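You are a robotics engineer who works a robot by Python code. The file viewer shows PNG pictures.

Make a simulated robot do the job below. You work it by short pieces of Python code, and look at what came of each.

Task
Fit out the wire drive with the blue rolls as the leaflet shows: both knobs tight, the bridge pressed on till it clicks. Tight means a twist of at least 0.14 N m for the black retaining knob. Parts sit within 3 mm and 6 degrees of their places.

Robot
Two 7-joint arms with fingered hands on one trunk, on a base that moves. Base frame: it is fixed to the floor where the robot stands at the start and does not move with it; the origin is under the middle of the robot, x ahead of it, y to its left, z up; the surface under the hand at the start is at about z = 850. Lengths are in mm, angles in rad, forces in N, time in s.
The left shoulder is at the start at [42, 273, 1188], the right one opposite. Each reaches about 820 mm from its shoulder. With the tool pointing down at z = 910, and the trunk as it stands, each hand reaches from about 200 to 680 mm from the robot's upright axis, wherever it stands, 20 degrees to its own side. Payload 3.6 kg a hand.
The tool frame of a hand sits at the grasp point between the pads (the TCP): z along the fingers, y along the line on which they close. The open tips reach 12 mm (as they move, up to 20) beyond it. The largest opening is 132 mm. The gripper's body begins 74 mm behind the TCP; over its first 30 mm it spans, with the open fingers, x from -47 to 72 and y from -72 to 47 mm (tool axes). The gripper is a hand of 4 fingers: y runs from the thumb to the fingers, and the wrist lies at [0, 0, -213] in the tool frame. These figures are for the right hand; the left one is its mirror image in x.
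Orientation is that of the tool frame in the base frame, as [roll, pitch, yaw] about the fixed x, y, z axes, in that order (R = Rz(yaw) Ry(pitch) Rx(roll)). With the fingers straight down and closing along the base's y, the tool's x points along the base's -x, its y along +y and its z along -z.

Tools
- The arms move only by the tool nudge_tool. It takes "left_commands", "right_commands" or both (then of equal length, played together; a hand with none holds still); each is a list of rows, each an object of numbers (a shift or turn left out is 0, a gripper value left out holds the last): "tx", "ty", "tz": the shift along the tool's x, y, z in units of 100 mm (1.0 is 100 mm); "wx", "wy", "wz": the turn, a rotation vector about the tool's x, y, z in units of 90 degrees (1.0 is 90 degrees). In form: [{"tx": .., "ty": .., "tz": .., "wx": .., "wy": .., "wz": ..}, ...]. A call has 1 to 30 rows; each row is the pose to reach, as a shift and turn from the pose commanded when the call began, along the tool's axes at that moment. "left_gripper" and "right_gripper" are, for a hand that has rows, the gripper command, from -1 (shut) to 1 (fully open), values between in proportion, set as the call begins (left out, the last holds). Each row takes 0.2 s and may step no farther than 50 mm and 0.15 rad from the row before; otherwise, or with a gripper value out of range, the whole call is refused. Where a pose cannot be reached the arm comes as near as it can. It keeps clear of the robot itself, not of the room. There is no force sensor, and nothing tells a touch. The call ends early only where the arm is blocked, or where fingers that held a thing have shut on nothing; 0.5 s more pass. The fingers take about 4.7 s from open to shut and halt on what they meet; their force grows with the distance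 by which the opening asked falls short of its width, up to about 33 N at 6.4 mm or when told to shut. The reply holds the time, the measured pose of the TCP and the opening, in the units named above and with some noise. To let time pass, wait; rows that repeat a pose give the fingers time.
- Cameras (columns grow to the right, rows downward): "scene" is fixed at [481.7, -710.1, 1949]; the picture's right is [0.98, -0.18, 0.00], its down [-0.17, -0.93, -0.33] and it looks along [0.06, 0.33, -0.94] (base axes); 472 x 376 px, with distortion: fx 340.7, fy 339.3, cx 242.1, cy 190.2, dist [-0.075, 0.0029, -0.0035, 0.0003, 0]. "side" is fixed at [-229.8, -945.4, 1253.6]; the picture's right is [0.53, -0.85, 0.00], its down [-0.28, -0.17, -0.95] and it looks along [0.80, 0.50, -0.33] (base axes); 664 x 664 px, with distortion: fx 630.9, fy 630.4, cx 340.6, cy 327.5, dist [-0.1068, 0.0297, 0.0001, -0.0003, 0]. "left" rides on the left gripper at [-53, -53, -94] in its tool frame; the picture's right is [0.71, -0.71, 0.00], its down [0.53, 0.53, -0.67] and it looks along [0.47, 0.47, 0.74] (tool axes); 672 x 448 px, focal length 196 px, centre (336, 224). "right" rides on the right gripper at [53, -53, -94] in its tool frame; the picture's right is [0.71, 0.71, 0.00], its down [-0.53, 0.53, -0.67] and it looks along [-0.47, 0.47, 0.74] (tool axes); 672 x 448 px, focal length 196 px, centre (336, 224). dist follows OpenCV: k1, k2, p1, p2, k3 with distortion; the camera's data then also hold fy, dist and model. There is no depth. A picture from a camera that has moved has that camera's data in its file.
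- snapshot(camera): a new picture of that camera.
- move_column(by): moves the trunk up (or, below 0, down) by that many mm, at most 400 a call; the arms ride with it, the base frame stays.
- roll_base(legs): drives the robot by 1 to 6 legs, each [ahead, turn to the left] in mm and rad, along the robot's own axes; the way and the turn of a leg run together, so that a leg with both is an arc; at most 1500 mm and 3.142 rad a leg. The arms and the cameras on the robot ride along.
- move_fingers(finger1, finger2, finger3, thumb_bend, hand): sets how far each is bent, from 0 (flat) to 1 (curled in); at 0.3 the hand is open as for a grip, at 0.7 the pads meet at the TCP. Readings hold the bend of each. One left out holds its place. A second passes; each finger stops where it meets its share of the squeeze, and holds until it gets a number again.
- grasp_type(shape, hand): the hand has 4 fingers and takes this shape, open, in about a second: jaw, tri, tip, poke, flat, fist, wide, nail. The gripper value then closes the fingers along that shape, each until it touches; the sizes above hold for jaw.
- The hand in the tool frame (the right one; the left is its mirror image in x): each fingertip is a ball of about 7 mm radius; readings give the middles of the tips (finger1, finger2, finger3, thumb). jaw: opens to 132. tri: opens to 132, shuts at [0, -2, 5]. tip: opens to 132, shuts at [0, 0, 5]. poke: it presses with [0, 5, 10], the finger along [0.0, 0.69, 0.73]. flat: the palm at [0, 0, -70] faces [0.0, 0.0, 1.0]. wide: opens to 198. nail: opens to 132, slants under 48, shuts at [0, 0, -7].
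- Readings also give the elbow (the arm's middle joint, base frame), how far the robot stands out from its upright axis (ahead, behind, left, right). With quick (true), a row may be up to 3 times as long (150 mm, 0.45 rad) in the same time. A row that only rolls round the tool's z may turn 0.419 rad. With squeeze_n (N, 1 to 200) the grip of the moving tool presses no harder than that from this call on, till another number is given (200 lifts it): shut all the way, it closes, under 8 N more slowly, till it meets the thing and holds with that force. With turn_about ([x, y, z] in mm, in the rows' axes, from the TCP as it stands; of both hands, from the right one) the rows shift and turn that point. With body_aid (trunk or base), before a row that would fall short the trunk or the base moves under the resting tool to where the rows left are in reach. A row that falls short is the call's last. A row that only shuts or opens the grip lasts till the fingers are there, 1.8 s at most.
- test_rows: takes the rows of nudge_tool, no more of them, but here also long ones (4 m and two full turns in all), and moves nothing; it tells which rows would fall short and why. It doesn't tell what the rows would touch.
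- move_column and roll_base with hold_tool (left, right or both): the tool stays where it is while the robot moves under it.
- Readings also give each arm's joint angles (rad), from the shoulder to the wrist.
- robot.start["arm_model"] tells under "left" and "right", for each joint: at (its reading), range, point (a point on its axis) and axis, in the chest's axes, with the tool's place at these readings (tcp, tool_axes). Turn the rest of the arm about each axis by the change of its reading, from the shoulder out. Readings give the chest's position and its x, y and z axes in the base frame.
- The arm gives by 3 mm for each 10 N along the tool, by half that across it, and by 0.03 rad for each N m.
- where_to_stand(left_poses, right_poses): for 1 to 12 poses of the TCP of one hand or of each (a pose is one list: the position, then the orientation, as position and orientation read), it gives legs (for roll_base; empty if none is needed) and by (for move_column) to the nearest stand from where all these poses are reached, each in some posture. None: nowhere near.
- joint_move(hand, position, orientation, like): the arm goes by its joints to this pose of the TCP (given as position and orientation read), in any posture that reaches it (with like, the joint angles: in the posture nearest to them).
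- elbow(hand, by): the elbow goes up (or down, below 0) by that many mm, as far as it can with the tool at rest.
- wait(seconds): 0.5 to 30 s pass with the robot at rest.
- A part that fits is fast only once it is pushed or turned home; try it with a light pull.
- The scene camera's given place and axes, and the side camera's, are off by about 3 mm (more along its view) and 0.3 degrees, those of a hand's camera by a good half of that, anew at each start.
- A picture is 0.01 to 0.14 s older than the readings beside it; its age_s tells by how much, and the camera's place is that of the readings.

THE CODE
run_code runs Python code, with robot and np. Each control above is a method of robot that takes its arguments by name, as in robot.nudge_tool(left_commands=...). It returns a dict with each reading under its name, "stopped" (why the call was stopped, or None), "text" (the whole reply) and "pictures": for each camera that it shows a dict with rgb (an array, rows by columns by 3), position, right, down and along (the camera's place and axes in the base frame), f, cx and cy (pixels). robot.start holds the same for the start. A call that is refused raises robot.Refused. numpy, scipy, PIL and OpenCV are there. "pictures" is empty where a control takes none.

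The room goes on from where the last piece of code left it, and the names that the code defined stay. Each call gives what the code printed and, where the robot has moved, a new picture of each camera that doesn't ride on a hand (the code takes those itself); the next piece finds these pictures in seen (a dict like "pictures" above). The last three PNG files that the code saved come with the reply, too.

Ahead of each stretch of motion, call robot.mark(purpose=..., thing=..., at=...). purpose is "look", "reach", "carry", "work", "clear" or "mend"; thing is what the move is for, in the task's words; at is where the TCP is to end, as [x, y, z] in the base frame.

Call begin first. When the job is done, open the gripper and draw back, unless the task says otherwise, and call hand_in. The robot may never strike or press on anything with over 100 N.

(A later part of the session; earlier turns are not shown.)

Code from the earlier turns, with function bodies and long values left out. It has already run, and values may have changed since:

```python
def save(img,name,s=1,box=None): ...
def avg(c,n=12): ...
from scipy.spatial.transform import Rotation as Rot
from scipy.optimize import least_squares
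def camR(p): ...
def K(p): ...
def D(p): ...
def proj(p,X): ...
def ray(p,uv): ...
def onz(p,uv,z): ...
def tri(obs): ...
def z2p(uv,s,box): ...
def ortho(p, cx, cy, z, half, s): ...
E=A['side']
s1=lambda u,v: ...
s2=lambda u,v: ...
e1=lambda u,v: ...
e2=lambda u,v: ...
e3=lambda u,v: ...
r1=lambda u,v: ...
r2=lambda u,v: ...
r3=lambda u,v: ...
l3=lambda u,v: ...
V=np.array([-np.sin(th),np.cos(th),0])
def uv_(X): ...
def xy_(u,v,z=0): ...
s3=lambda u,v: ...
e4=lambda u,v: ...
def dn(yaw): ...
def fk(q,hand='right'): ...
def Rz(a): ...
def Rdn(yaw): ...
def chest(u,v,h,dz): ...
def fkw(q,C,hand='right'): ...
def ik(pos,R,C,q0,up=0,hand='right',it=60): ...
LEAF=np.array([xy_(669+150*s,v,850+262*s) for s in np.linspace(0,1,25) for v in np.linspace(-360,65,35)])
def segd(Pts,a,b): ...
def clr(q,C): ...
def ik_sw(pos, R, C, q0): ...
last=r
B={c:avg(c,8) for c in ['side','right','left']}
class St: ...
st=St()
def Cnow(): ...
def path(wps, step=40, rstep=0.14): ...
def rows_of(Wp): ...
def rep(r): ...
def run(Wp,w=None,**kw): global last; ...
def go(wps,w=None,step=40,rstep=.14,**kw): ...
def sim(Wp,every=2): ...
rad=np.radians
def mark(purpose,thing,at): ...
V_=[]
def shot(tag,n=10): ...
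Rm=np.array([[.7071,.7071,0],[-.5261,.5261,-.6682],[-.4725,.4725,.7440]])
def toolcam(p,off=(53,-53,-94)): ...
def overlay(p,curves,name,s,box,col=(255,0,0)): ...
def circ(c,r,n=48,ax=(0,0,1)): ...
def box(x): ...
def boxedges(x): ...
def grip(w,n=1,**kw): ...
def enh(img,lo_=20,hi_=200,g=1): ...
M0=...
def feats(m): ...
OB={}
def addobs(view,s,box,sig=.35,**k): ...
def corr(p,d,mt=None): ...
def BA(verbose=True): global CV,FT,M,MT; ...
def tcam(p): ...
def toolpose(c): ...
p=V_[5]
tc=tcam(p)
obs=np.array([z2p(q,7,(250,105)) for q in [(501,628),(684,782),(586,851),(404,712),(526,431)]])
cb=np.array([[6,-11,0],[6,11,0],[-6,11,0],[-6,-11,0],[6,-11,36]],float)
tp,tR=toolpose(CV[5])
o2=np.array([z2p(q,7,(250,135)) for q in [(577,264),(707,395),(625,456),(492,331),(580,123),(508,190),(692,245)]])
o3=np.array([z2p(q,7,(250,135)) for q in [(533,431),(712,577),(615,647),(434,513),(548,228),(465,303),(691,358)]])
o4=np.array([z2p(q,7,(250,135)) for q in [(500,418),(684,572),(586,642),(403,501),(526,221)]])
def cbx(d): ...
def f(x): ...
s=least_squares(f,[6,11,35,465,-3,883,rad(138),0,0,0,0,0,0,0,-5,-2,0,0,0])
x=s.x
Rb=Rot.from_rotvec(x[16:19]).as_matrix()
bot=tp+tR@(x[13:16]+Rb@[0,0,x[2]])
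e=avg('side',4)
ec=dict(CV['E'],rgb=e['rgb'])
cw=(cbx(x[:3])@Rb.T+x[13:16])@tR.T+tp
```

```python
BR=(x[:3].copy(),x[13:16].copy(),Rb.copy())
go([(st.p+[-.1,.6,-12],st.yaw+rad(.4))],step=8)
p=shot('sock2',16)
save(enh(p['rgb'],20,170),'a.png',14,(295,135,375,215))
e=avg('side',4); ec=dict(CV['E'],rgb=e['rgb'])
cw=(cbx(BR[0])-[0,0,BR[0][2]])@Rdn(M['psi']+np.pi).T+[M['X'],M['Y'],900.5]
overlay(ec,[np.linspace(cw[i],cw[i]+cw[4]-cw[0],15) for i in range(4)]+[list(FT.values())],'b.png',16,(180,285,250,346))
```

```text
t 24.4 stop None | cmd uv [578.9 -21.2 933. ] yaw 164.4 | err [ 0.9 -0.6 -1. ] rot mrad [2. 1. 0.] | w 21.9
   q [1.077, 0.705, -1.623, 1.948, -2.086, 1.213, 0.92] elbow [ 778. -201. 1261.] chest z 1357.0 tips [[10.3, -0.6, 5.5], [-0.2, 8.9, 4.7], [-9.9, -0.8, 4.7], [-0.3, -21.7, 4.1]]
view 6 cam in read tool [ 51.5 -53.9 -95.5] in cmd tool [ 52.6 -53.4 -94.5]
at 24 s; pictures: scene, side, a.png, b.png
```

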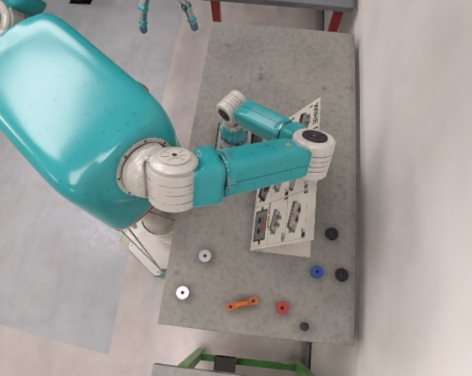

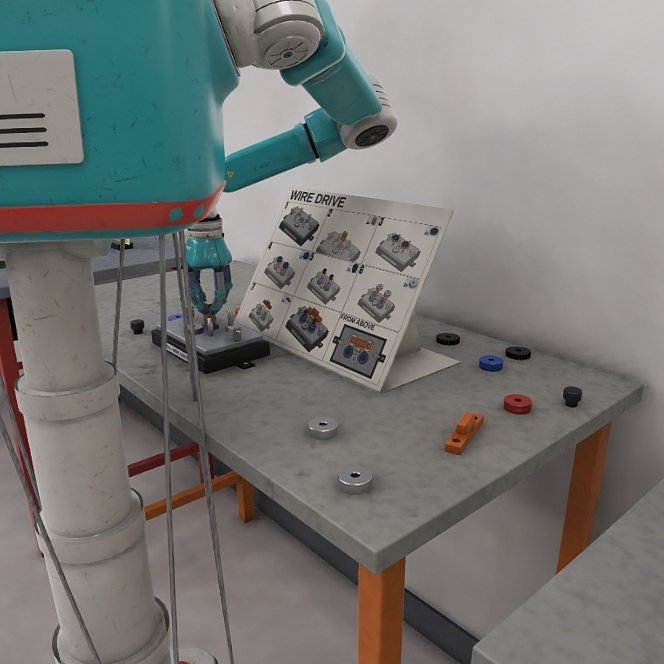

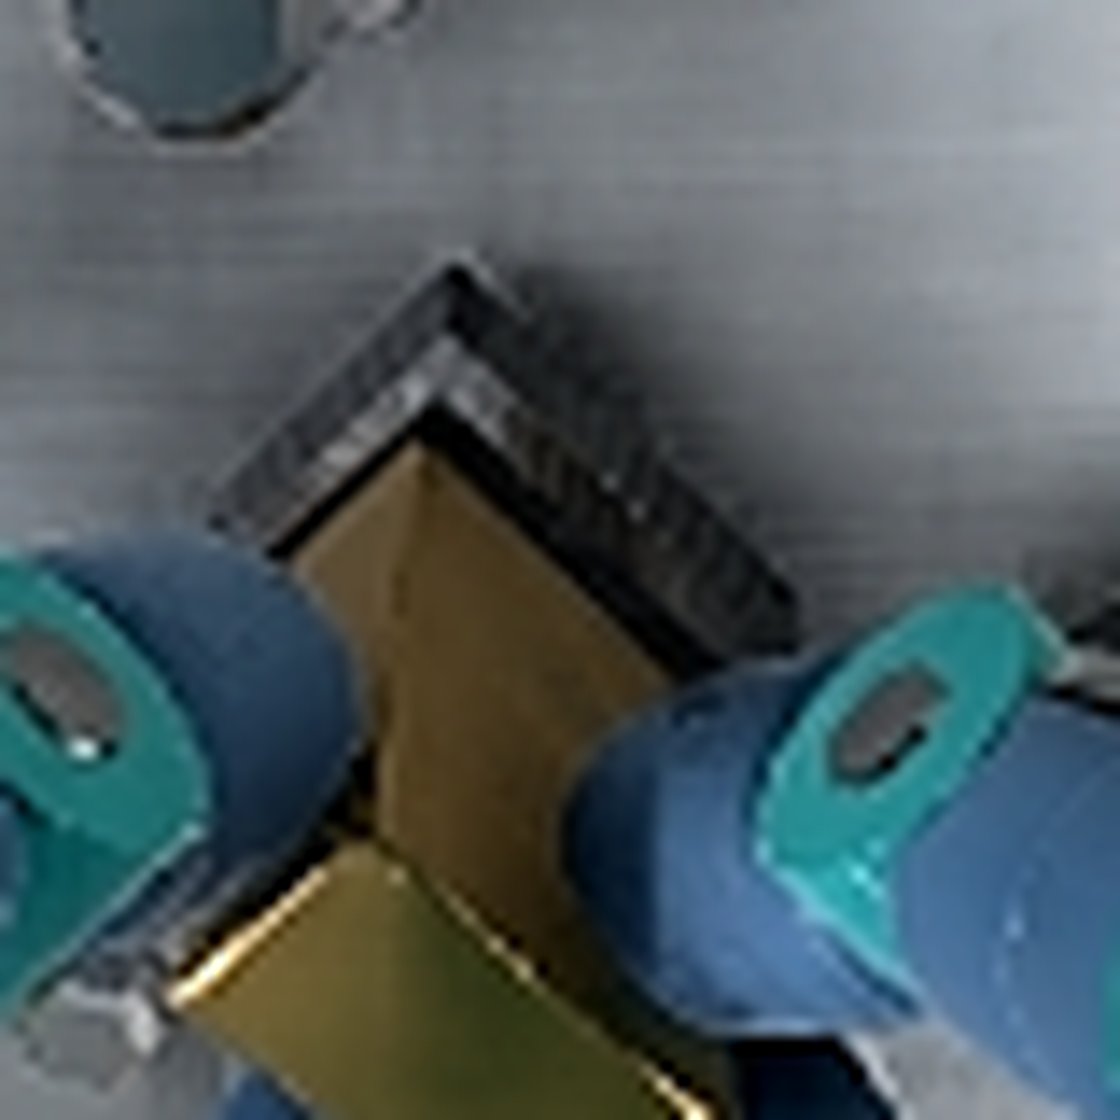

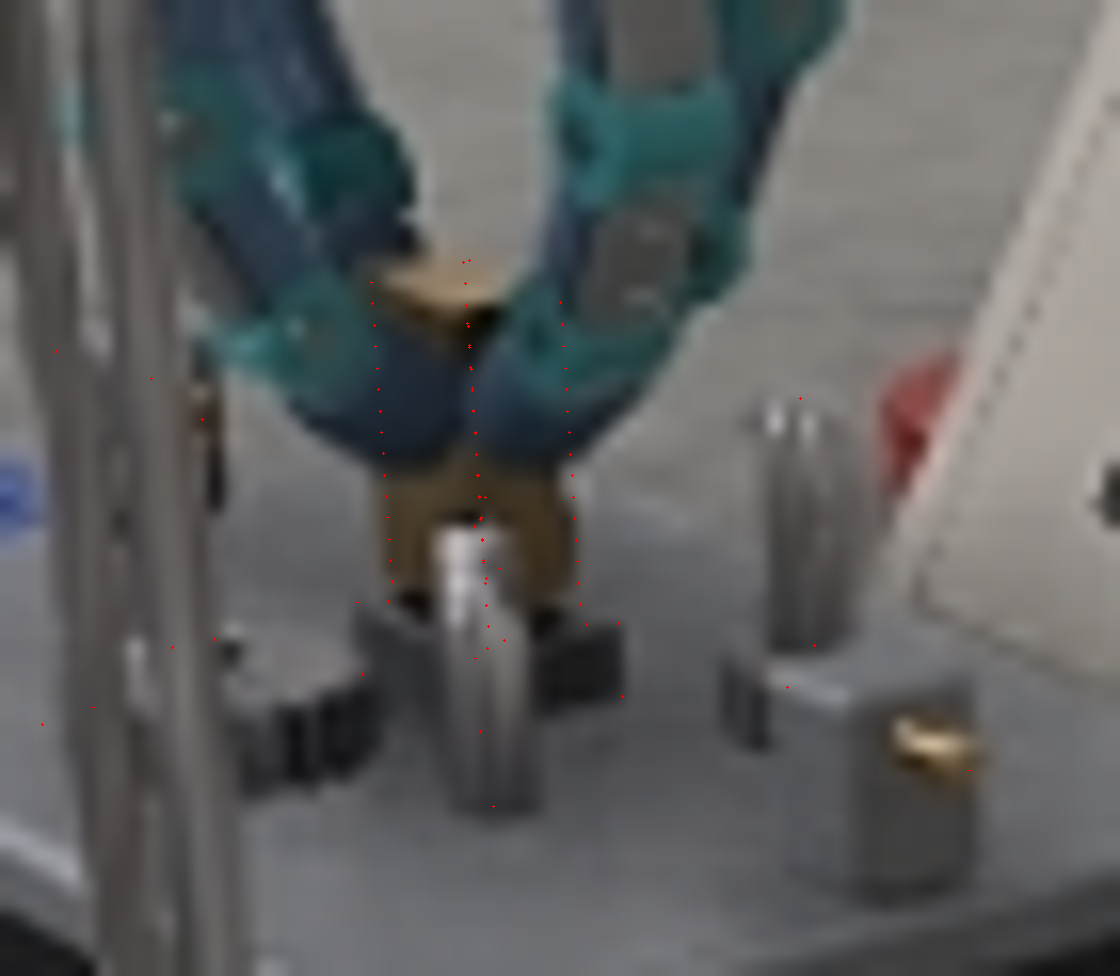

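```python
def rel(ds,w=None,**kw): return run(np.array([np.r_[st.p+np.array(d[:3],float),st.yaw+(rad(d[3]) if len(d)>3 else 0)] for d in ds]),w,**kw)
rel([(.3,-.5,-1),(.3,-.5,-3),(.3,-.5,-6),(.3,-.5,-9),(.3,-.5,-12)])
p=shot('sock3',12)
save(enh(p['rgb'],20,170),'a.png',10,(280,125,390,235))
e=avg('side',4); ec=dict(CV['E'],rgb=e['rgb'])
cw=(cbx(BR[0])-[0,0,BR[0][2]])@Rdn(M['psi']+np.pi).T+[M['X'],M['Y'],889.5]
overlay(ec,[np.linspace(cw[i],cw[i]+cw[4]-cw[0],15) for i in range(4)]+[list(FT.values())],'b.png',16,(180,285,250,346))
```

```text
t 25.9 stop None | cmd uv [579.4 -21.6 921. ] yaw 164.4 | err [ 0.8  0.4 -0.4] rot mrad [ 2.  1. -2.] | w 21.9
   q [1.058, 0.693, -1.632, 1.918, -2.103, 1.197, 0.909] elbow [ 773. -202. 1251.] chest z 1357.0 tips [[10.3, -0.6, 5.5], [-0.2, 8.9, 4.7], [-9.9, -0.8, 4.7], [-0.3, -21.7, 4.1]]
view 7 cam in read tool [ 53.1 -53.  -94.9] in cmd tool [ 54.  -53.4 -94.5]
at 26 s; pictures: scene, side, a.png, b.png
```

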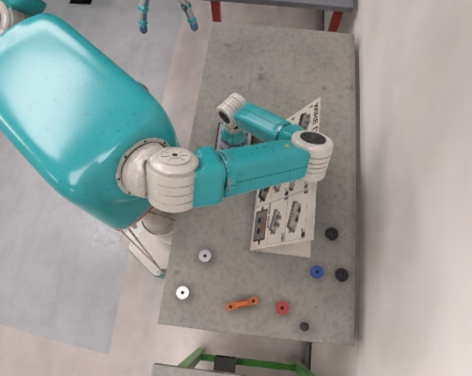

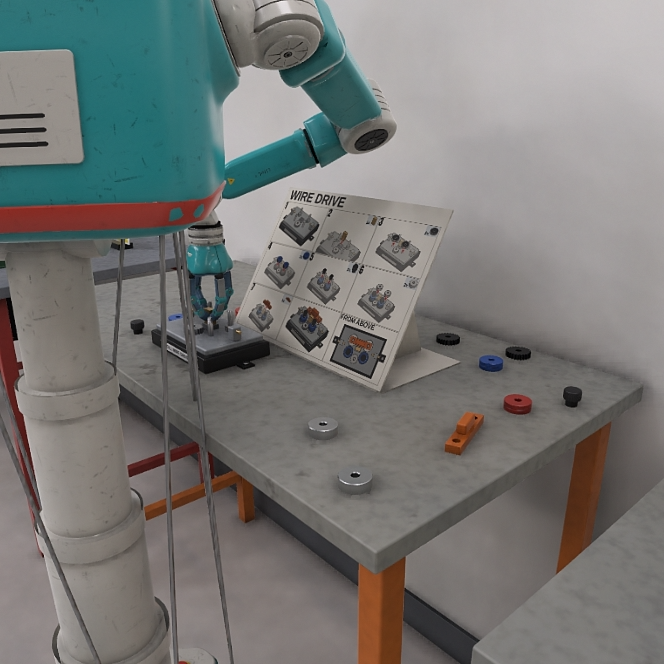

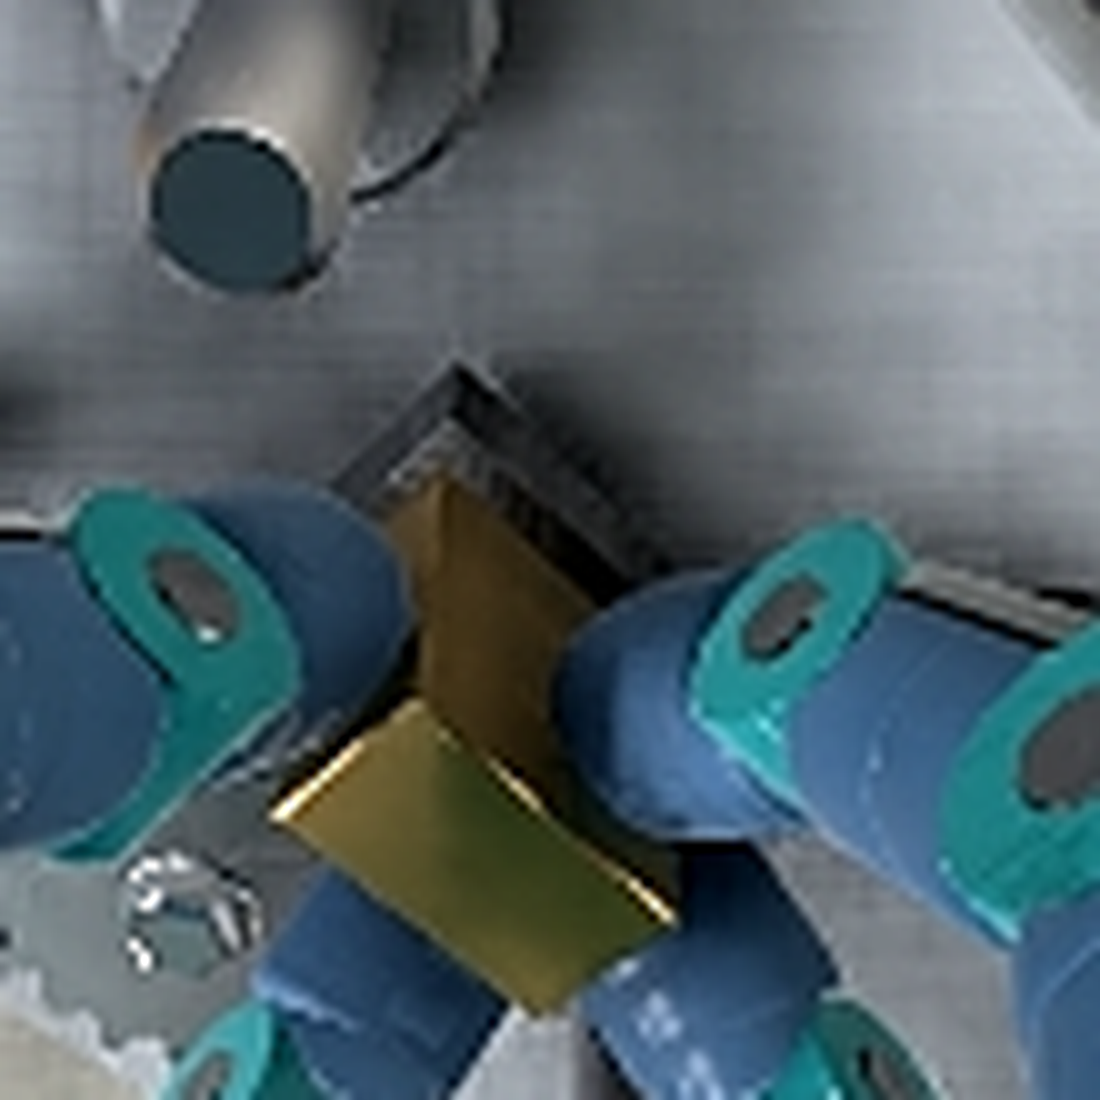

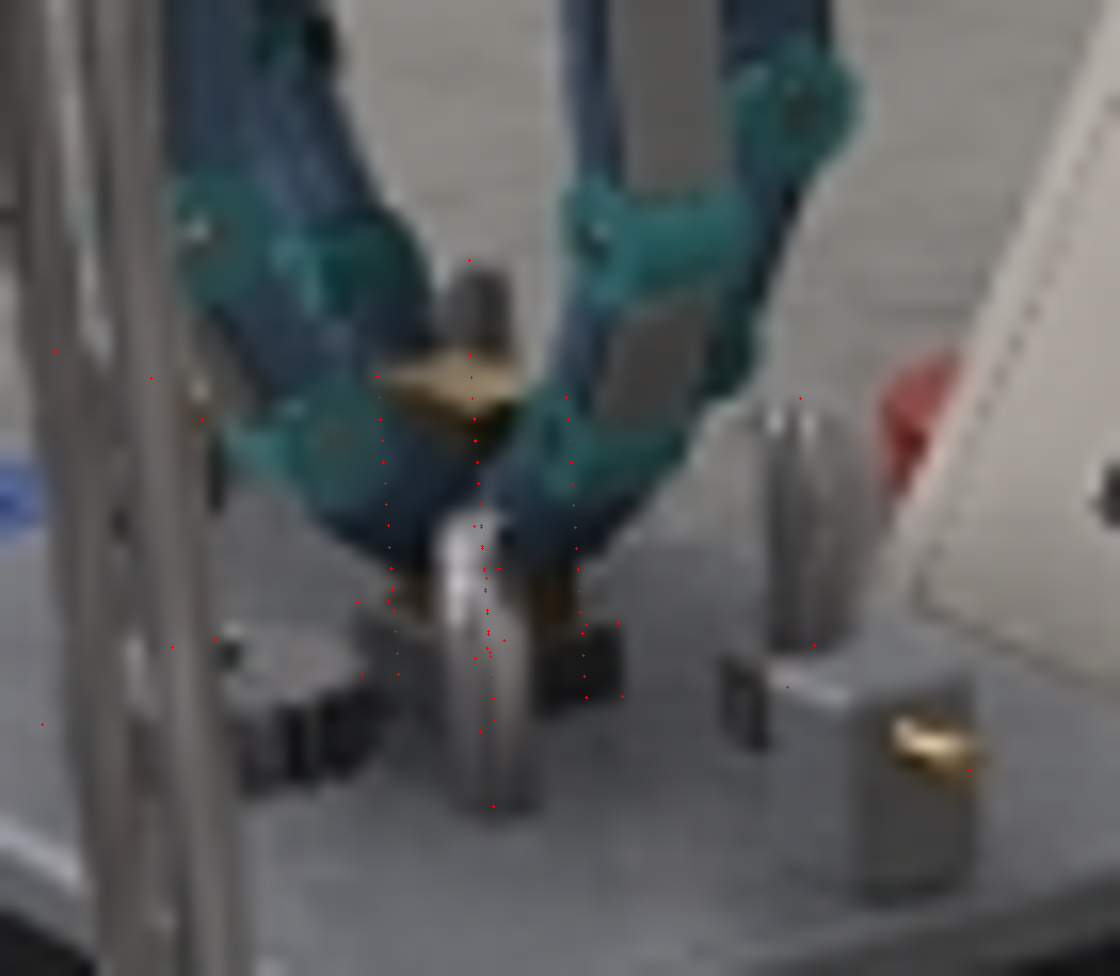

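```python
mark('work','brass wire guide',st.p+[0,0,-3])
rel([(0,0,-1.5),(0,0,-3.5)])
p=shot('sock4',12)
save(enh(p['rgb'],20,170),'a.png',10,(280,125,390,235))
```

```text
t 26.8 stop None | cmd uv [579.4 -21.6 917.5] yaw 164.4 | err [-0.2 -0.4  2.8] rot mrad [ 6. -1. -2.] | w 22.2
   q [1.054, 0.691, -1.632, 1.918, -2.11, 1.196, 0.913] elbow [ 775. -202. 1251.] chest z 1357.0 tips [[10.3, -0.6, 5.5], [-0.2, 8.9, 4.7], [-9.9, -0.8, 4.7], [0.1, -20.5, 2.7]]
view 8 cam in read tool [ 53.4 -52.6 -94.6] in cmd tool [ 53.5 -51.5 -97.6]
at 27 s; pictures: scene, side, a.png
```

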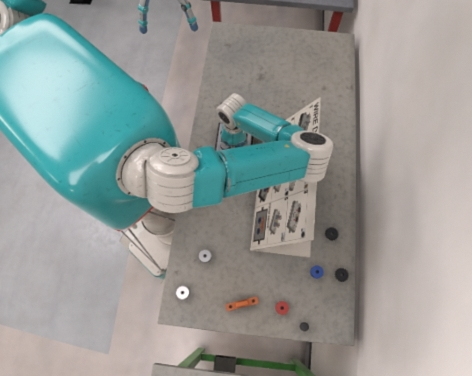

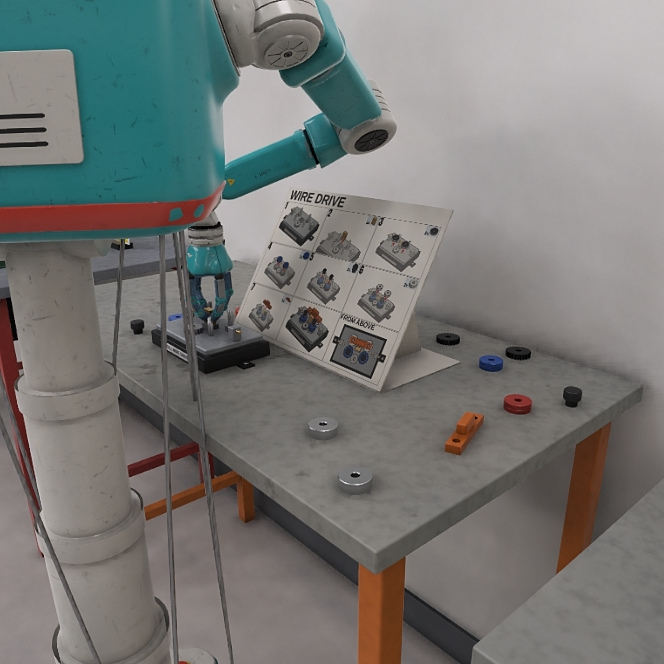

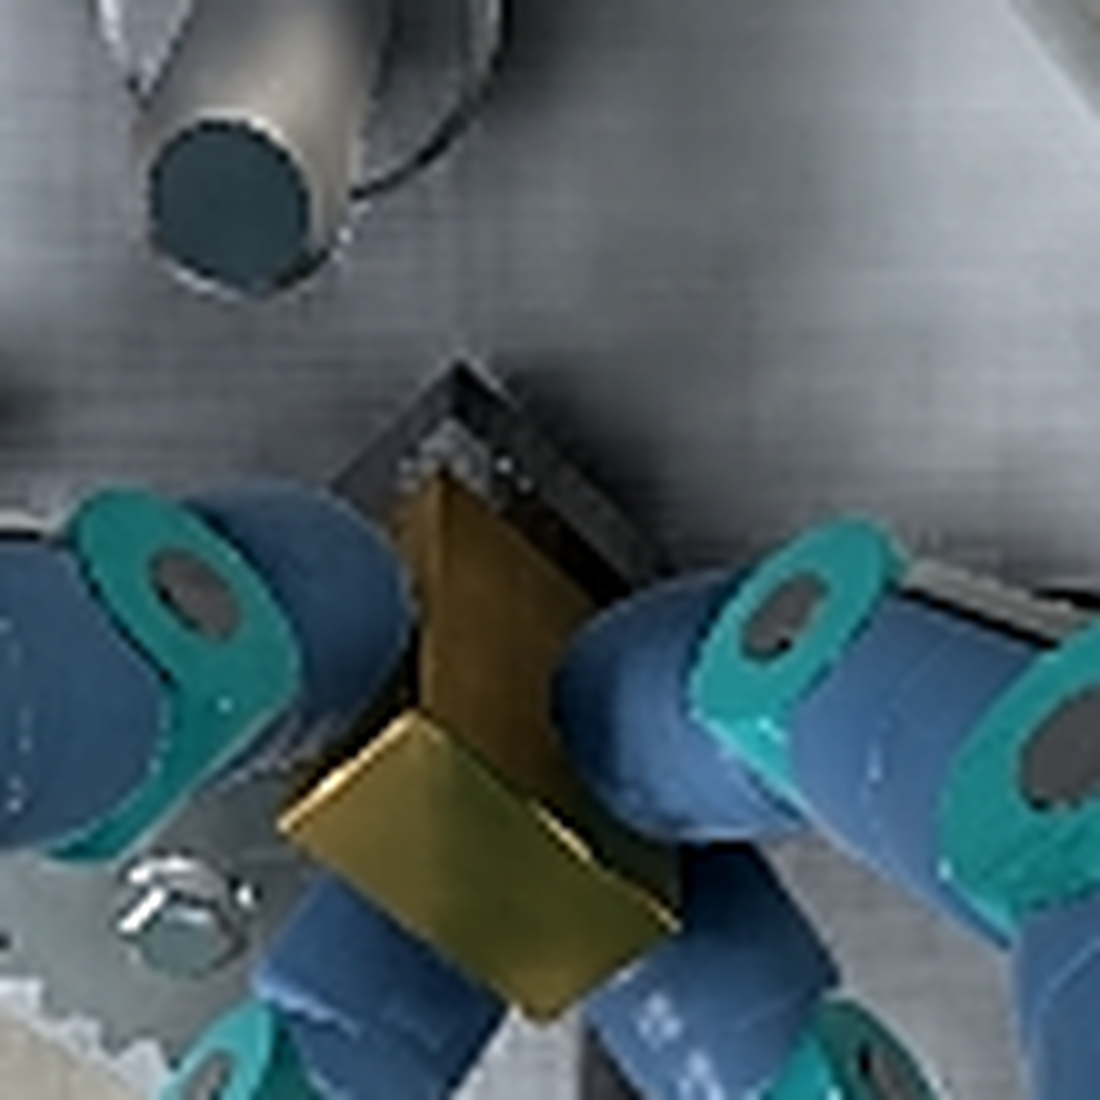

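```python
g=onz(*e2(525,152),850); print('gusset foot',uv_(g))
o,d=ray(*e2(497,10)); t=(uv_(g)[1]-o@V)/(d@V); print('gusset top',uv_(o+t*d))
print([uv_(onz(B['right'],z2p(q,2,(0,0)),851)).round() for q in [(640,303),(652,245),(776,378),(823,385)]])
gt=uv_(o+t*d); gf=uv_(g)
LEAF=np.vstack([LEAF]+[[xy_(*(gf+(gt-gf)*s))] for s in np.linspace(0,1.3,20)])
Wp=path([(st.p+[0,0,45],st.yaw),(xy_(690,-120,1130),rad(178)),(xy_(820,-215,1175),rad(195)),(xy_(922,-277,1110),rad(208.5)),(xy_(927,-277,905),rad(208.5))],step=45)
print(len(Wp)); sim(Wp)
print(); Wp=path([(st.p+[0,0,45],st.yaw),(xy_(690,-120,1130),rad(125)),(xy_(820,-215,1175),rad(80)),(xy_(922,-277,1110),rad(40)),(xy_(927,-277,865),rad(28.5))],step=45)
print(len(Wp)); sim(Wp)
```

```text
gusset foot [ 857.403 -272.186  850.   ]
gusset top [ 834.678 -272.186  921.909]
[array([868.,  55., 851.]), array([858., -32., 851.]), array([608., 157., 851.]), array([516., 159., 851.])]
20
0 [579. -22. 937.] [ 1.08  0.71 -1.62  1.96 -2.08  1.22  0.92] 0.0 elb [ 778. -200. 1262.] {'fore': 94, 'wrist': 169, 'elb': 74, 'hand': 91, 'cam': 99}
2 [ 590.  -31. 1011.] [ 1.19  0.84 -1.54  2.14 -1.94  1.3   0.92] 0.0 elb [ 798. -213. 1311.] {'fore': 136, 'wrist': 197, 'elb': 115, 'hand': 119, 'cam': 128}
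4 [ 631.  -69. 1077.] [ 1.28  1.1  -1.48  2.31 -1.78  1.32  0.73] 0.0 elb [ 822. -271. 1368.] {'fore': 184, 'wrist': 202, 'elb': 170, 'hand': 116, 'cam': 130}
6 [ 684. -115. 1126.] [ 1.32  1.41 -1.44  2.39 -1.62  1.3   0.39] 0.0 elb [ 823. -356. 1416.] {'fore': 218, 'wrist': 209, 'elb': 217, 'hand': 94, 'cam': 125}
8 [ 746. -163. 1158.] [ 1.32  1.7  -1.41  2.35 -1.48  1.3  -0.09] 0.0 elb [ 798. -438. 1447.] {'fore': 224, 'wrist': 219, 'elb': 260, 'hand': 63, 'cam': 130}
10 [ 815. -212. 1175.] [ 1.29  1.89 -1.42  2.21 -1.39  1.29 -0.6 ] 0.0 elb [ 768. -487. 1462.] {'fore': 231, 'wrist': 231, 'elb': 294, 'hand': 53, 'cam': 142}
12 [ 884. -255. 1153.] [ 1.22  1.93 -1.5   1.98 -1.37  1.21 -1.06] 0.0 elb [ 761. -499. 1462.] {'fore': 217, 'wrist': 212, 'elb': 302, 'hand': 54, 'cam': 136}
14 [ 923. -277. 1087.] [ 1.11  1.84 -1.6   1.8  -1.37  1.03 -1.29] 0.0 elb [ 778. -482. 1443.] {'fore': 170, 'wrist': 161, 'elb': 281, 'hand': 56, 'cam': 107}
16 [ 926. -277. 1002.] [ 0.99  1.67 -1.68  1.68 -1.42  0.83 -1.27] 0.0 elb [ 800. -453. 1406.] {'fore': 103, 'wrist': 88, 'elb': 238, 'hand': 57, 'cam': 86}
18 [ 927. -277.  924.] [ 0.88  1.5  -1.73  1.52 -1.42  0.68 -1.29] 0.0 elb [ 813. -424. 1359.] {'fore': 65, 'wrist': 45, 'elb': 186, 'hand': 51, 'cam': 115}
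19 [ 927. -277.  905.] [ 0.85  1.45 -1.73  1.46 -1.41  0.65 -1.3 ] 0.0 elb [ 814. -417. 1345.] {'fore': 58, 'wrist': 42, 'elb': 172, 'hand': 45, 'cam': 118}
every row is in reach
right fingertips at the last pose, as now bent (base frame): [[820.0, -523.0, 899.0], [815.0, -535.0, 899.0], [802.0, -532.0, 899.0], [801.0, -509.0, 901.0]]

25
0 [579. -22. 937.] [ 1.08  0.71 -1.62  1.96 -2.08  1.22  0.92] 0.0 elb [ 778. -200. 1262.] {'fore': 94, 'wrist': 169, 'elb': 74, 'hand': 91, 'cam': 99}
2 [ 591.  -32. 1012.] [ 1.18  0.84 -1.53  2.14 -1.94  1.31  1.  ] 0.0 elb [ 799. -216. 1309.] {'fore': 134, 'wrist': 197, 'elb': 113, 'hand': 118, 'cam': 123}
4 [ 632.  -69. 1077.] [ 1.23  1.1  -1.43  2.31 -1.79  1.36  1.16] 0.0 elb [ 822. -276. 1358.] {'fore': 178, 'wrist': 202, 'elb': 159, 'hand': 115, 'cam': 109}
6 [ 675. -108. 1120.] [ 1.24  1.35 -1.35  2.39 -1.65  1.35  1.25] 0.0 elb [ 825. -347. 1398.] {'fore': 212, 'wrist': 208, 'elb': 199, 'hand': 99, 'cam': 103}
8 [ 720. -144. 1146.] [ 1.24  1.58 -1.32  2.38 -1.54  1.33  1.29] 0.0 elb [ 811. -410. 1427.] {'fore': 221, 'wrist': 214, 'elb': 234, 'hand': 74, 'cam': 113}
10 [ 766. -178. 1165.] [ 1.22  1.76 -1.31  2.32 -1.45  1.31  1.31] 0.0 elb [ 789. -457. 1449.] {'fore': 226, 'wrist': 223, 'elb': 268, 'hand': 57, 'cam': 133}
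12 [ 810. -208. 1175.] [ 1.2   1.88 -1.32  2.22 -1.39  1.3   1.35] 0.0 elb [ 770. -486. 1460.] {'fore': 231, 'wrist': 231, 'elb': 292, 'hand': 53, 'cam': 151}
14 [ 853. -236. 1169.] [ 1.16  1.93 -1.36  2.09 -1.37  1.26  1.43] 0.0 elb [ 761. -498. 1464.] {'fore': 227, 'wrist': 225, 'elb': 302, 'hand': 53, 'cam': 157}
16 [ 895. -262. 1147.] [ 1.11  1.93 -1.42  1.94 -1.36  1.19  1.53] 0.0 elb [ 762. -498. 1461.] {'fore': 215, 'wrist': 209, 'elb': 301, 'hand': 57, 'cam': 152}
18 [ 923. -277. 1094.] [ 1.03  1.85 -1.5   1.81 -1.37  1.05  1.69] 0.0 elb [ 776. -485. 1443.] {'fore': 176, 'wrist': 166, 'elb': 282, 'hand': 56, 'cam': 121}
20 [ 926. -277. 1007.] [ 0.91  1.69 -1.58  1.69 -1.43  0.86  1.82] 0.0 elb [ 797. -459. 1405.] {'fore': 107, 'wrist': 92, 'elb': 238, 'hand': 57, 'cam': 89}
22 [ 927. -277.  919.] [ 0.8   1.49 -1.63  1.51 -1.45  0.7   1.85] 0.0 elb [ 811. -428. 1350.] {'fore': 63, 'wrist': 43, 'elb': 179, 'hand': 49, 'cam': 118}
24 [ 927. -277.  865.] [ 0.73  1.35 -1.64  1.34 -1.42  0.63  1.81] 0.0 elb [ 812. -409. 1309.] {'fore': 44, 'wrist': 48, 'elb': 136, 'hand': 33, 'cam': 111}
every row is in reach
right fingertips at the last pose, as now bent (base frame): [[802.0, -532.0, 859.0], [807.0, -520.0, 859.0], [820.0, -523.0, 859.0], [821.0, -546.0, 861.0]]
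at 27 s; pictures: scene, side
```

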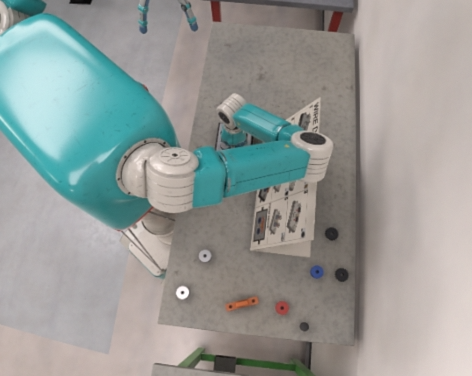

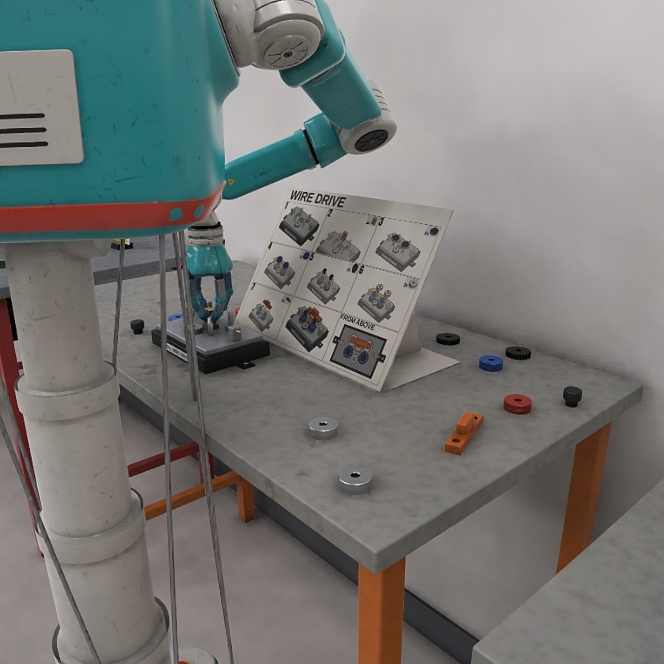

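```python
mark('clear','brass wire guide',st.p+[0,0,45])
rel([(0,0,2),(0,0,3),(0,0,4),(0,0,10),(0,0,25),(0,0,48)],w=62)
p=shot('afterbrass',12); save(p['rgb'],'a.png',4,(170,0,460,260))
mark('reach','black gear',xy_(927,-277,863))
go([(xy_(680,-112,1125),rad(178)),(xy_(820,-215,1172),rad(195)),(xy_(922,-277,1110),rad(208.5)),(xy_(928,-278,990),rad(208.5))],step=45)
p=shot('g1a',8); save(p['rgb'],'b.png',2)
```

```text
t 28.6 stop None | cmd uv [579.4 -21.6 965.5] yaw 164.4 | err [ 0.6  0.8 -1.3] rot mrad [ 2. -0. -2.] | w 62.9
   q [1.119, 0.74, -1.581, 2.021, -2.033, 1.264, 0.934] elbow [ 786. -199. 1275.] chest z 1357.0 tips [[38.0, -0.6, 5.1], [-0.6, 37.8, 5.5], [-38.3, 0.6, 4.8], [-0.1, -36.9, 4.4]]
view 9 cam in read tool [ 51.8 -54.3 -95.2] in cmd tool [ 52.3 -55.  -94. ]
t 32.5 stop None | cmd uv [ 928. -278.  990.] yaw 208.5 | err [-1.9 -1.5 -4.9] rot mrad [-0.  3. -1.] | w 62.9
   q [0.984, 1.649, -1.716, 1.658, -1.412, 0.792, -1.283] elbow [ 800. -451. 1398.] chest z 1355.3 tips [[38.0, -0.6, 5.1], [0.2, 38.2, 4.4], [-38.3, 0.6, 4.8], [-0.1, -36.9, 4.4]]
view 10 cam in read tool [ 54.6 -53.7 -95.8] in cmd tool [ 52.6 -53.  -90.8]
at 32 s; pictures: scene, side, a.png, b.png
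```

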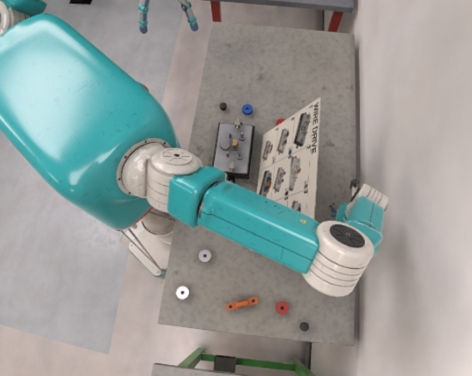

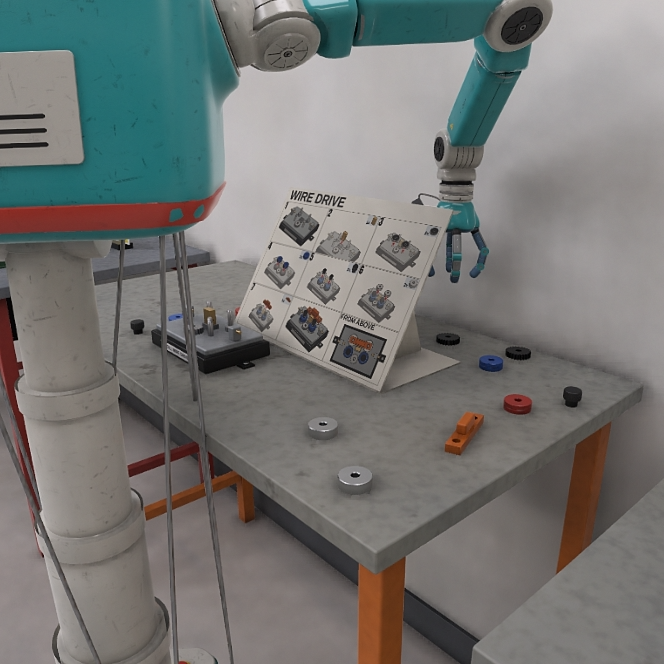

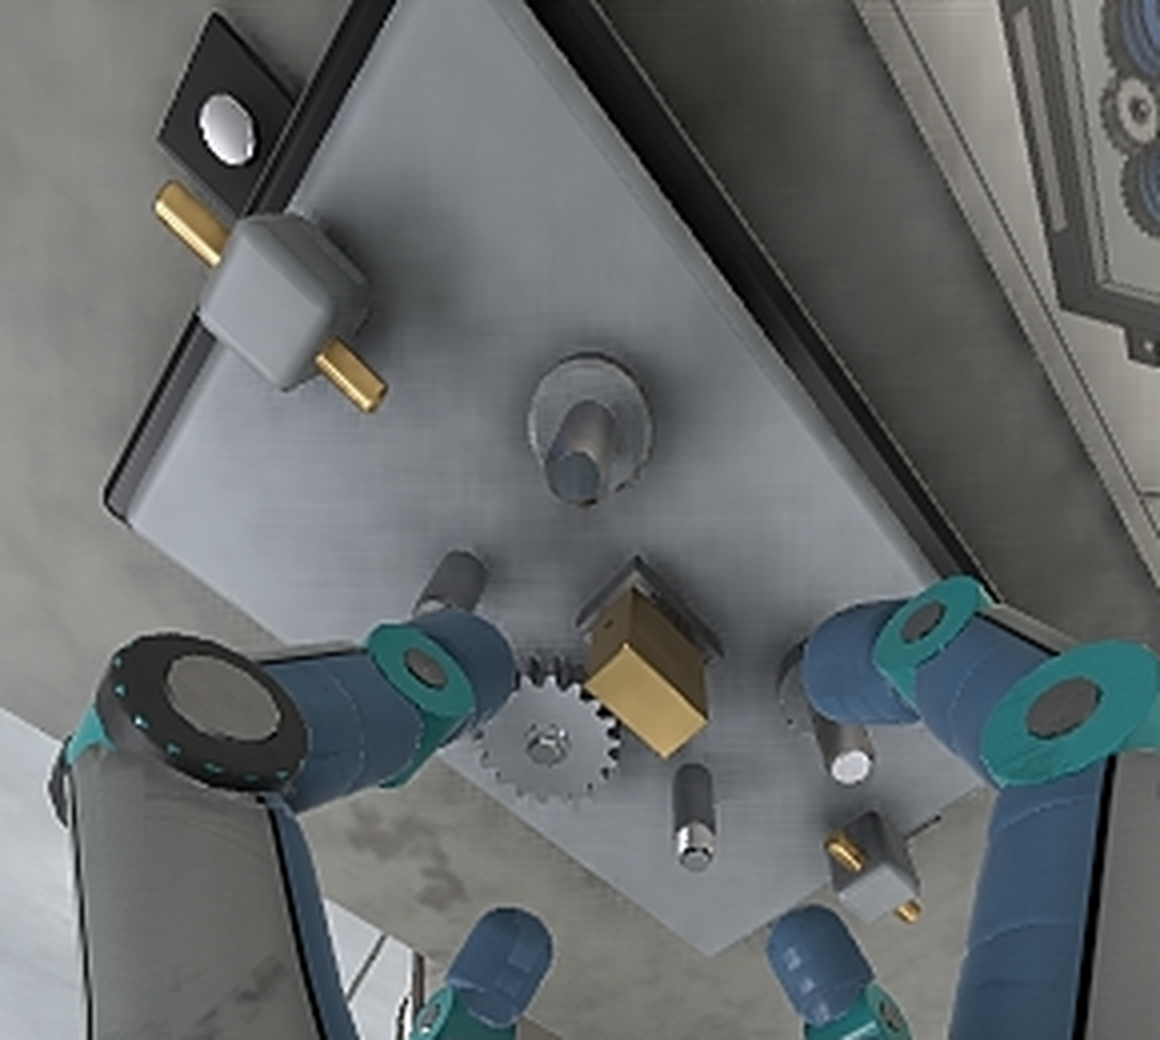

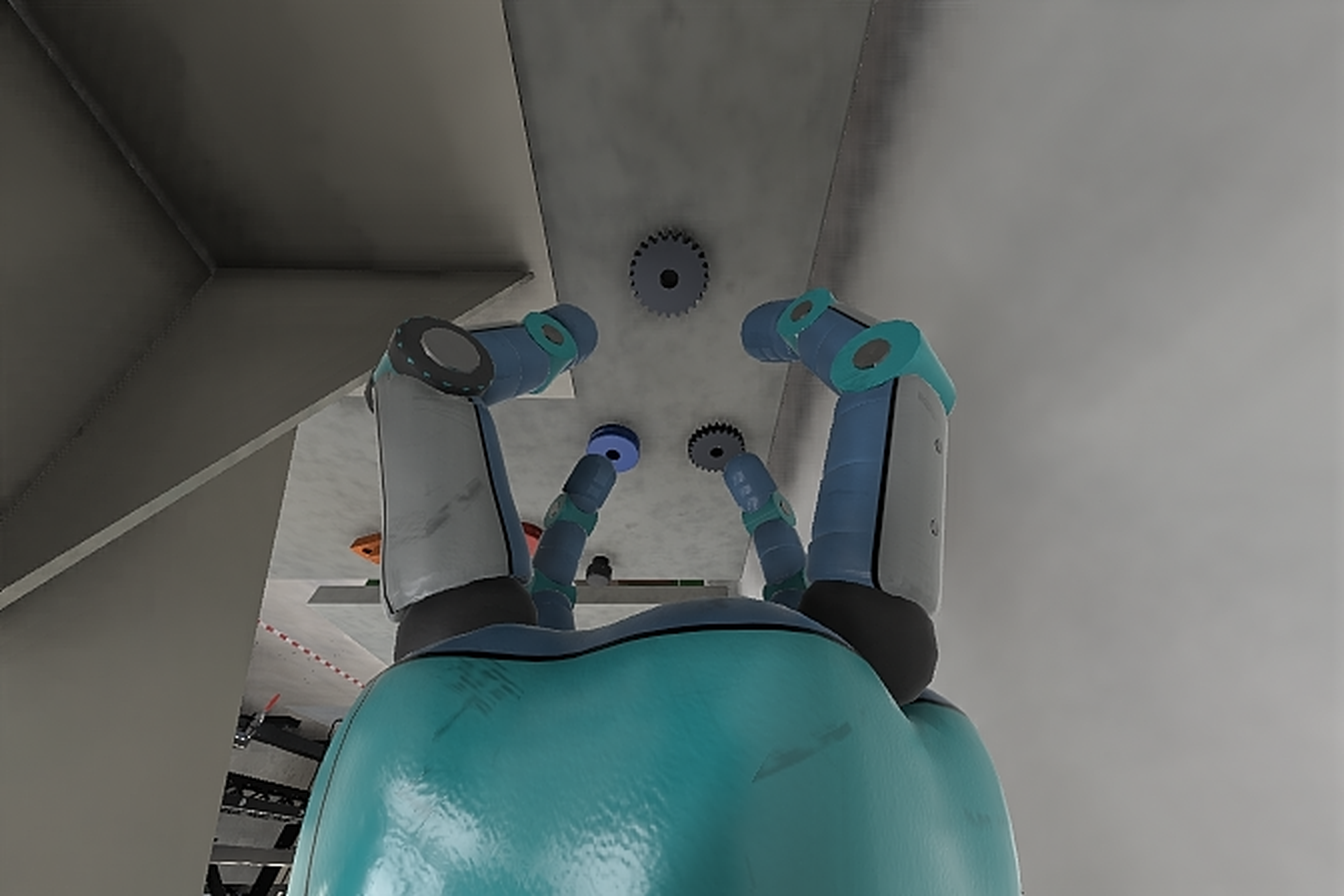

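```python
def wc(p): return corr(p,np.zeros(6),MT)
def sync(p=None):
    p=p or V_[-1]; tp,_=toolpose(wc(p)); new=(tp+np.array(last['right_position']))/2
    print('sync',(new-st.p).round(1)); st.p=new
c=wc(V_[-1]); sync()
g1=onz(c,z2p((669,279),2,(0,0)),858.5); g2=onz(c,z2p((716.5,452),2,(0,0)),858.5); b2=onz(c,z2p((612,455),2,(0,0)),863); print(g1,uv_(g1),g2,uv_(g2),b2)
save(enh(ortho(c,g1[0],g1[1],858.5,32,14),0,130),'a.png')
sim(path([(np.r_[g1[:2],863],st.yaw)]))
e=avg('side',4); save(e['rgb'],'b.png',7,(400,90,520,290))
```

```text
sync [-1.3 -0.7 -4.1]
[ 809.643 -528.818  858.5  ] [ 926.009 -278.707  858.5  ] [ 807.075 -662.39   858.5  ] [ 961.258 -407.569  858.5  ] [ 730.898 -638.799  863.   ]
0 [ 927. -279.  970.] [ 0.96  1.61 -1.73  1.62 -1.42  0.76 -1.28] 0.0 elb [ 805. -442. 1389.] {'fore': 84, 'wrist': 67, 'elb': 219, 'hand': 58, 'cam': 94}
2 [ 926. -279.  907.] [ 0.86  1.46 -1.75  1.47 -1.4   0.64 -1.3 ] 0.0 elb [ 814. -418. 1347.] {'fore': 58, 'wrist': 41, 'elb': 174, 'hand': 45, 'cam': 117}
4 [ 926. -279.  863.] [ 0.79  1.34 -1.75  1.34 -1.37  0.59 -1.35] 0.0 elb [ 814. -402. 1313.] {'fore': 44, 'wrist': 48, 'elb': 138, 'hand': 32, 'cam': 103}
every row is in reach
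right fingertips at the last pose, as now bent (base frame): [[844.0, -510.0, 861.0], [829.0, -562.0, 861.0], [777.0, -546.0, 861.0], [793.0, -496.0, 861.0]]
at 32 s; pictures: scene, side, a.png, b.png
```

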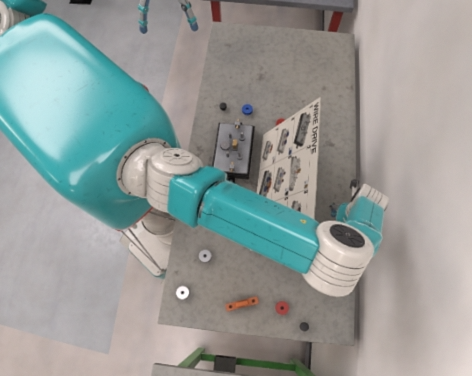

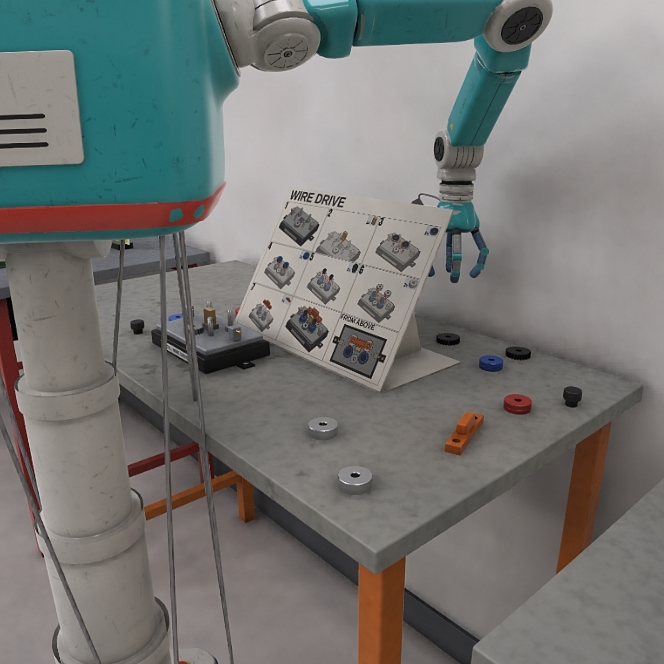

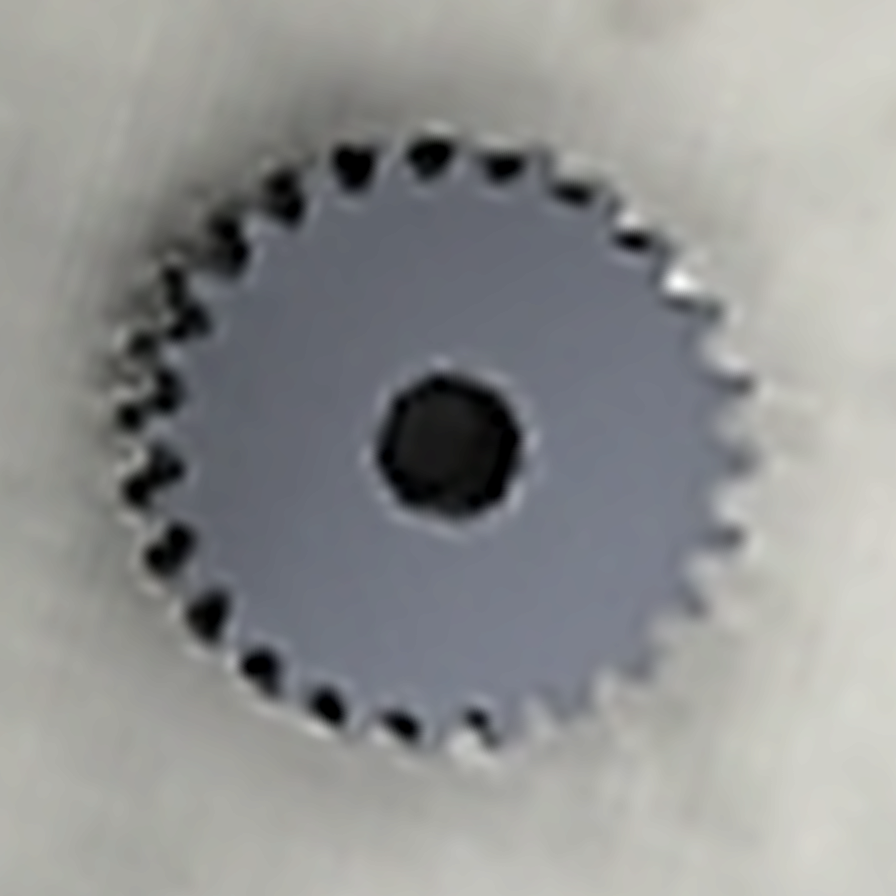

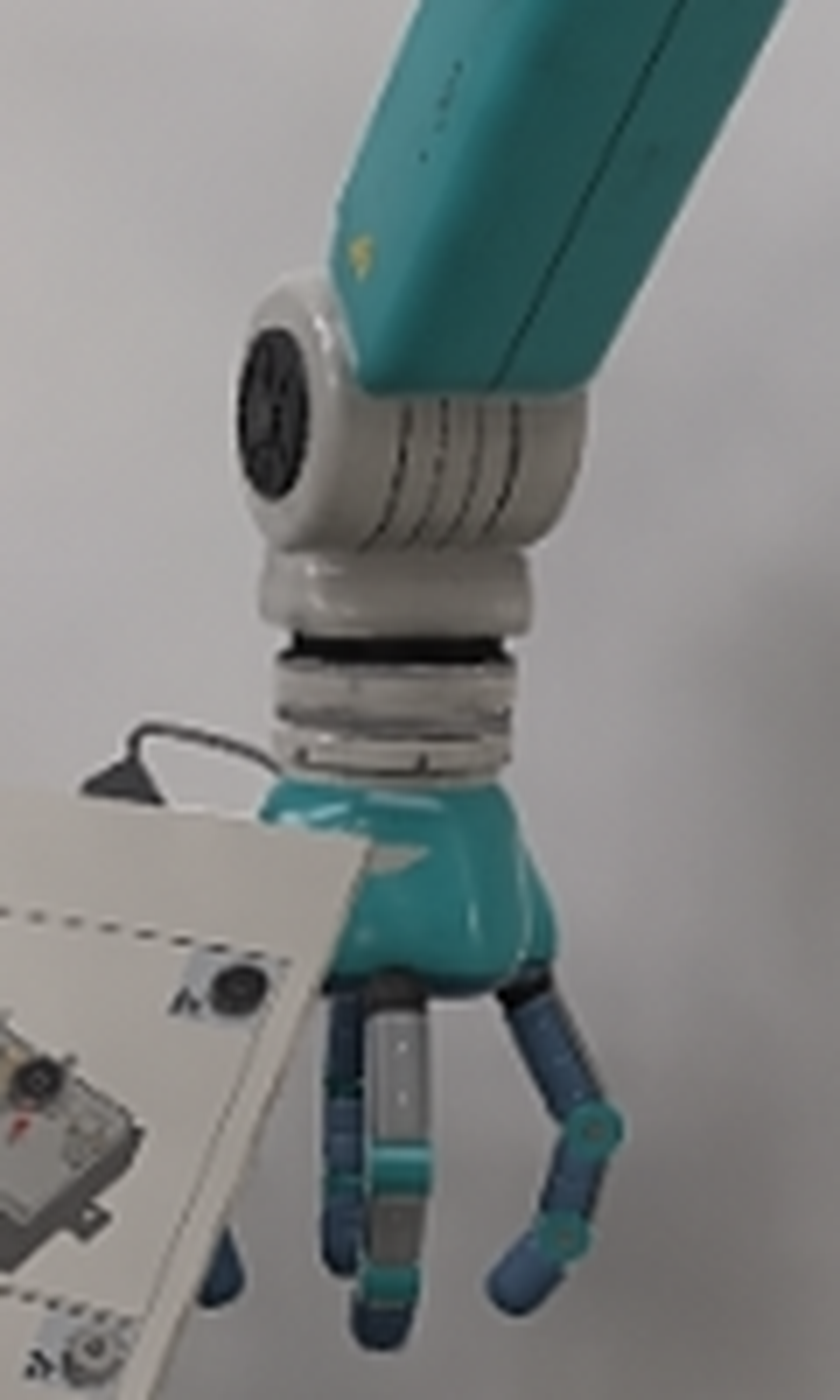

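```python
from scipy.ndimage import map_coordinates, gaussian_filter
def edgepts(c,ctr,r,rng=1.5,n=72,ax=(0,0,1),sign=0,ch=None):
    # subpixel edge points near a 3D circle, searched radially
    img=c['rgb'].astype(float); ctr=np.array(ctr,float)
    dirs=circ([0,0,0],1,n,ax); rs=np.arange(r-rng,r+rng+1e-6,.05); out=[]
    for d in dirs:
        uv=proj(c,ctr+rs[:,None]*d); a=proj(c,ctr+(rs[:,None]+.35)*d); b=proj(c,ctr+(rs[:,None]-.35)*d)
        df=np.array([map_coordinates(img[...,k],[a[:,1],a[:,0]],order=1)-map_coordinates(img[...,k],[b[:,1],b[:,0]],order=1) for k in range(3)])
        g=np.linalg.norm(df,axis=0) if sign==0 else sign*(df.sum(0)/1.7 if ch is None else np.array(ch)@df)
        g=gaussian_filter(g,3); i=np.argmax(g)
        out.append([*uv[i],g[i] if 0<i<len(rs)-1 else 0])
    return np.array(out)
def rays(c,uv):
    d=np.c_[(uv[:,0]-c['cx'])/c['f'],(uv[:,1]-c['cy'])/c['f'],np.ones(len(uv))]@camR(c); return d
def fitcirc(c,ctr,r,rng=1.5,sign=0,thr=10,ch=None,it=2):
    ctr=np.array(ctr,float)
    for k in range(it):
        e=edgepts(c,ctr,r,rng if k==0 else min(rng,1),sign=sign,ch=ch); e=e[e[:,2]>thr]; d=rays(c,e); Pz=c['position']+d*((ctr[2]-c['position'][2])/d[:,2])[:,None]
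        s=least_squares(lambda x:np.linalg.norm(Pz[:,:2]-x[:2],axis=1)-x[2],[*ctr[:2],r],loss='cauchy',f_scale=.2); ctr[:2]=s.x[:2]; r=s.x[2]
    return ctr,round(r,2),len(e),round(float(np.median(np.abs(s.fun))),2)
print(fitcirc(c,g1,5.2,sign=1))
go([(np.r_[g1[:2],882],st.yaw)],step=35)
p=shot('g1b',16); c=wc(p); print(toolpose(c)[0])
h=fitcirc(c,g1,5.2,3,sign=1); print(h)
print(tri([(c,proj(c,h[0])[0]),(wc(V_[10]),proj(wc(V_[10]),g1)[0])]))
save(enh(p['rgb'],0,150),'a.png',7,(250,125,425,280))
```

```text
(array([ 809.659, -528.904,  858.5  ]), np.float64(5.08), 72, 0.1)
t 33.8 stop None | cmd uv [ 926.  -278.7  882. ] yaw 208.5 | err [0.9 0.2 1.9] rot mrad [-0.  3. -1.] | w 62.9
   q [0.812, 1.405, -1.724, 1.412, -1.398, 0.623, -1.319] elbow [ 813. -411. 1332.] chest z 1355.3 tips [[38.0, -0.6, 5.1], [0.2, 38.2, 4.4], [-38.3, 0.6, 4.8], [-0.1, -36.9, 4.4]]
view 11 cam in read tool [ 52.9 -53.  -95.4] in cmd tool [ 54.1 -52.6 -97.2]
[ 810.246 -528.496  885.2  ]
(array([ 808.922, -530.814,  858.5  ]), np.float64(5.2), 72, 0.1)
(array([ 810.359, -526.564,  865.502]), [0.040259133385410165, 0.040259133385318516])
at 34 s; pictures: scene, side, a.png
```

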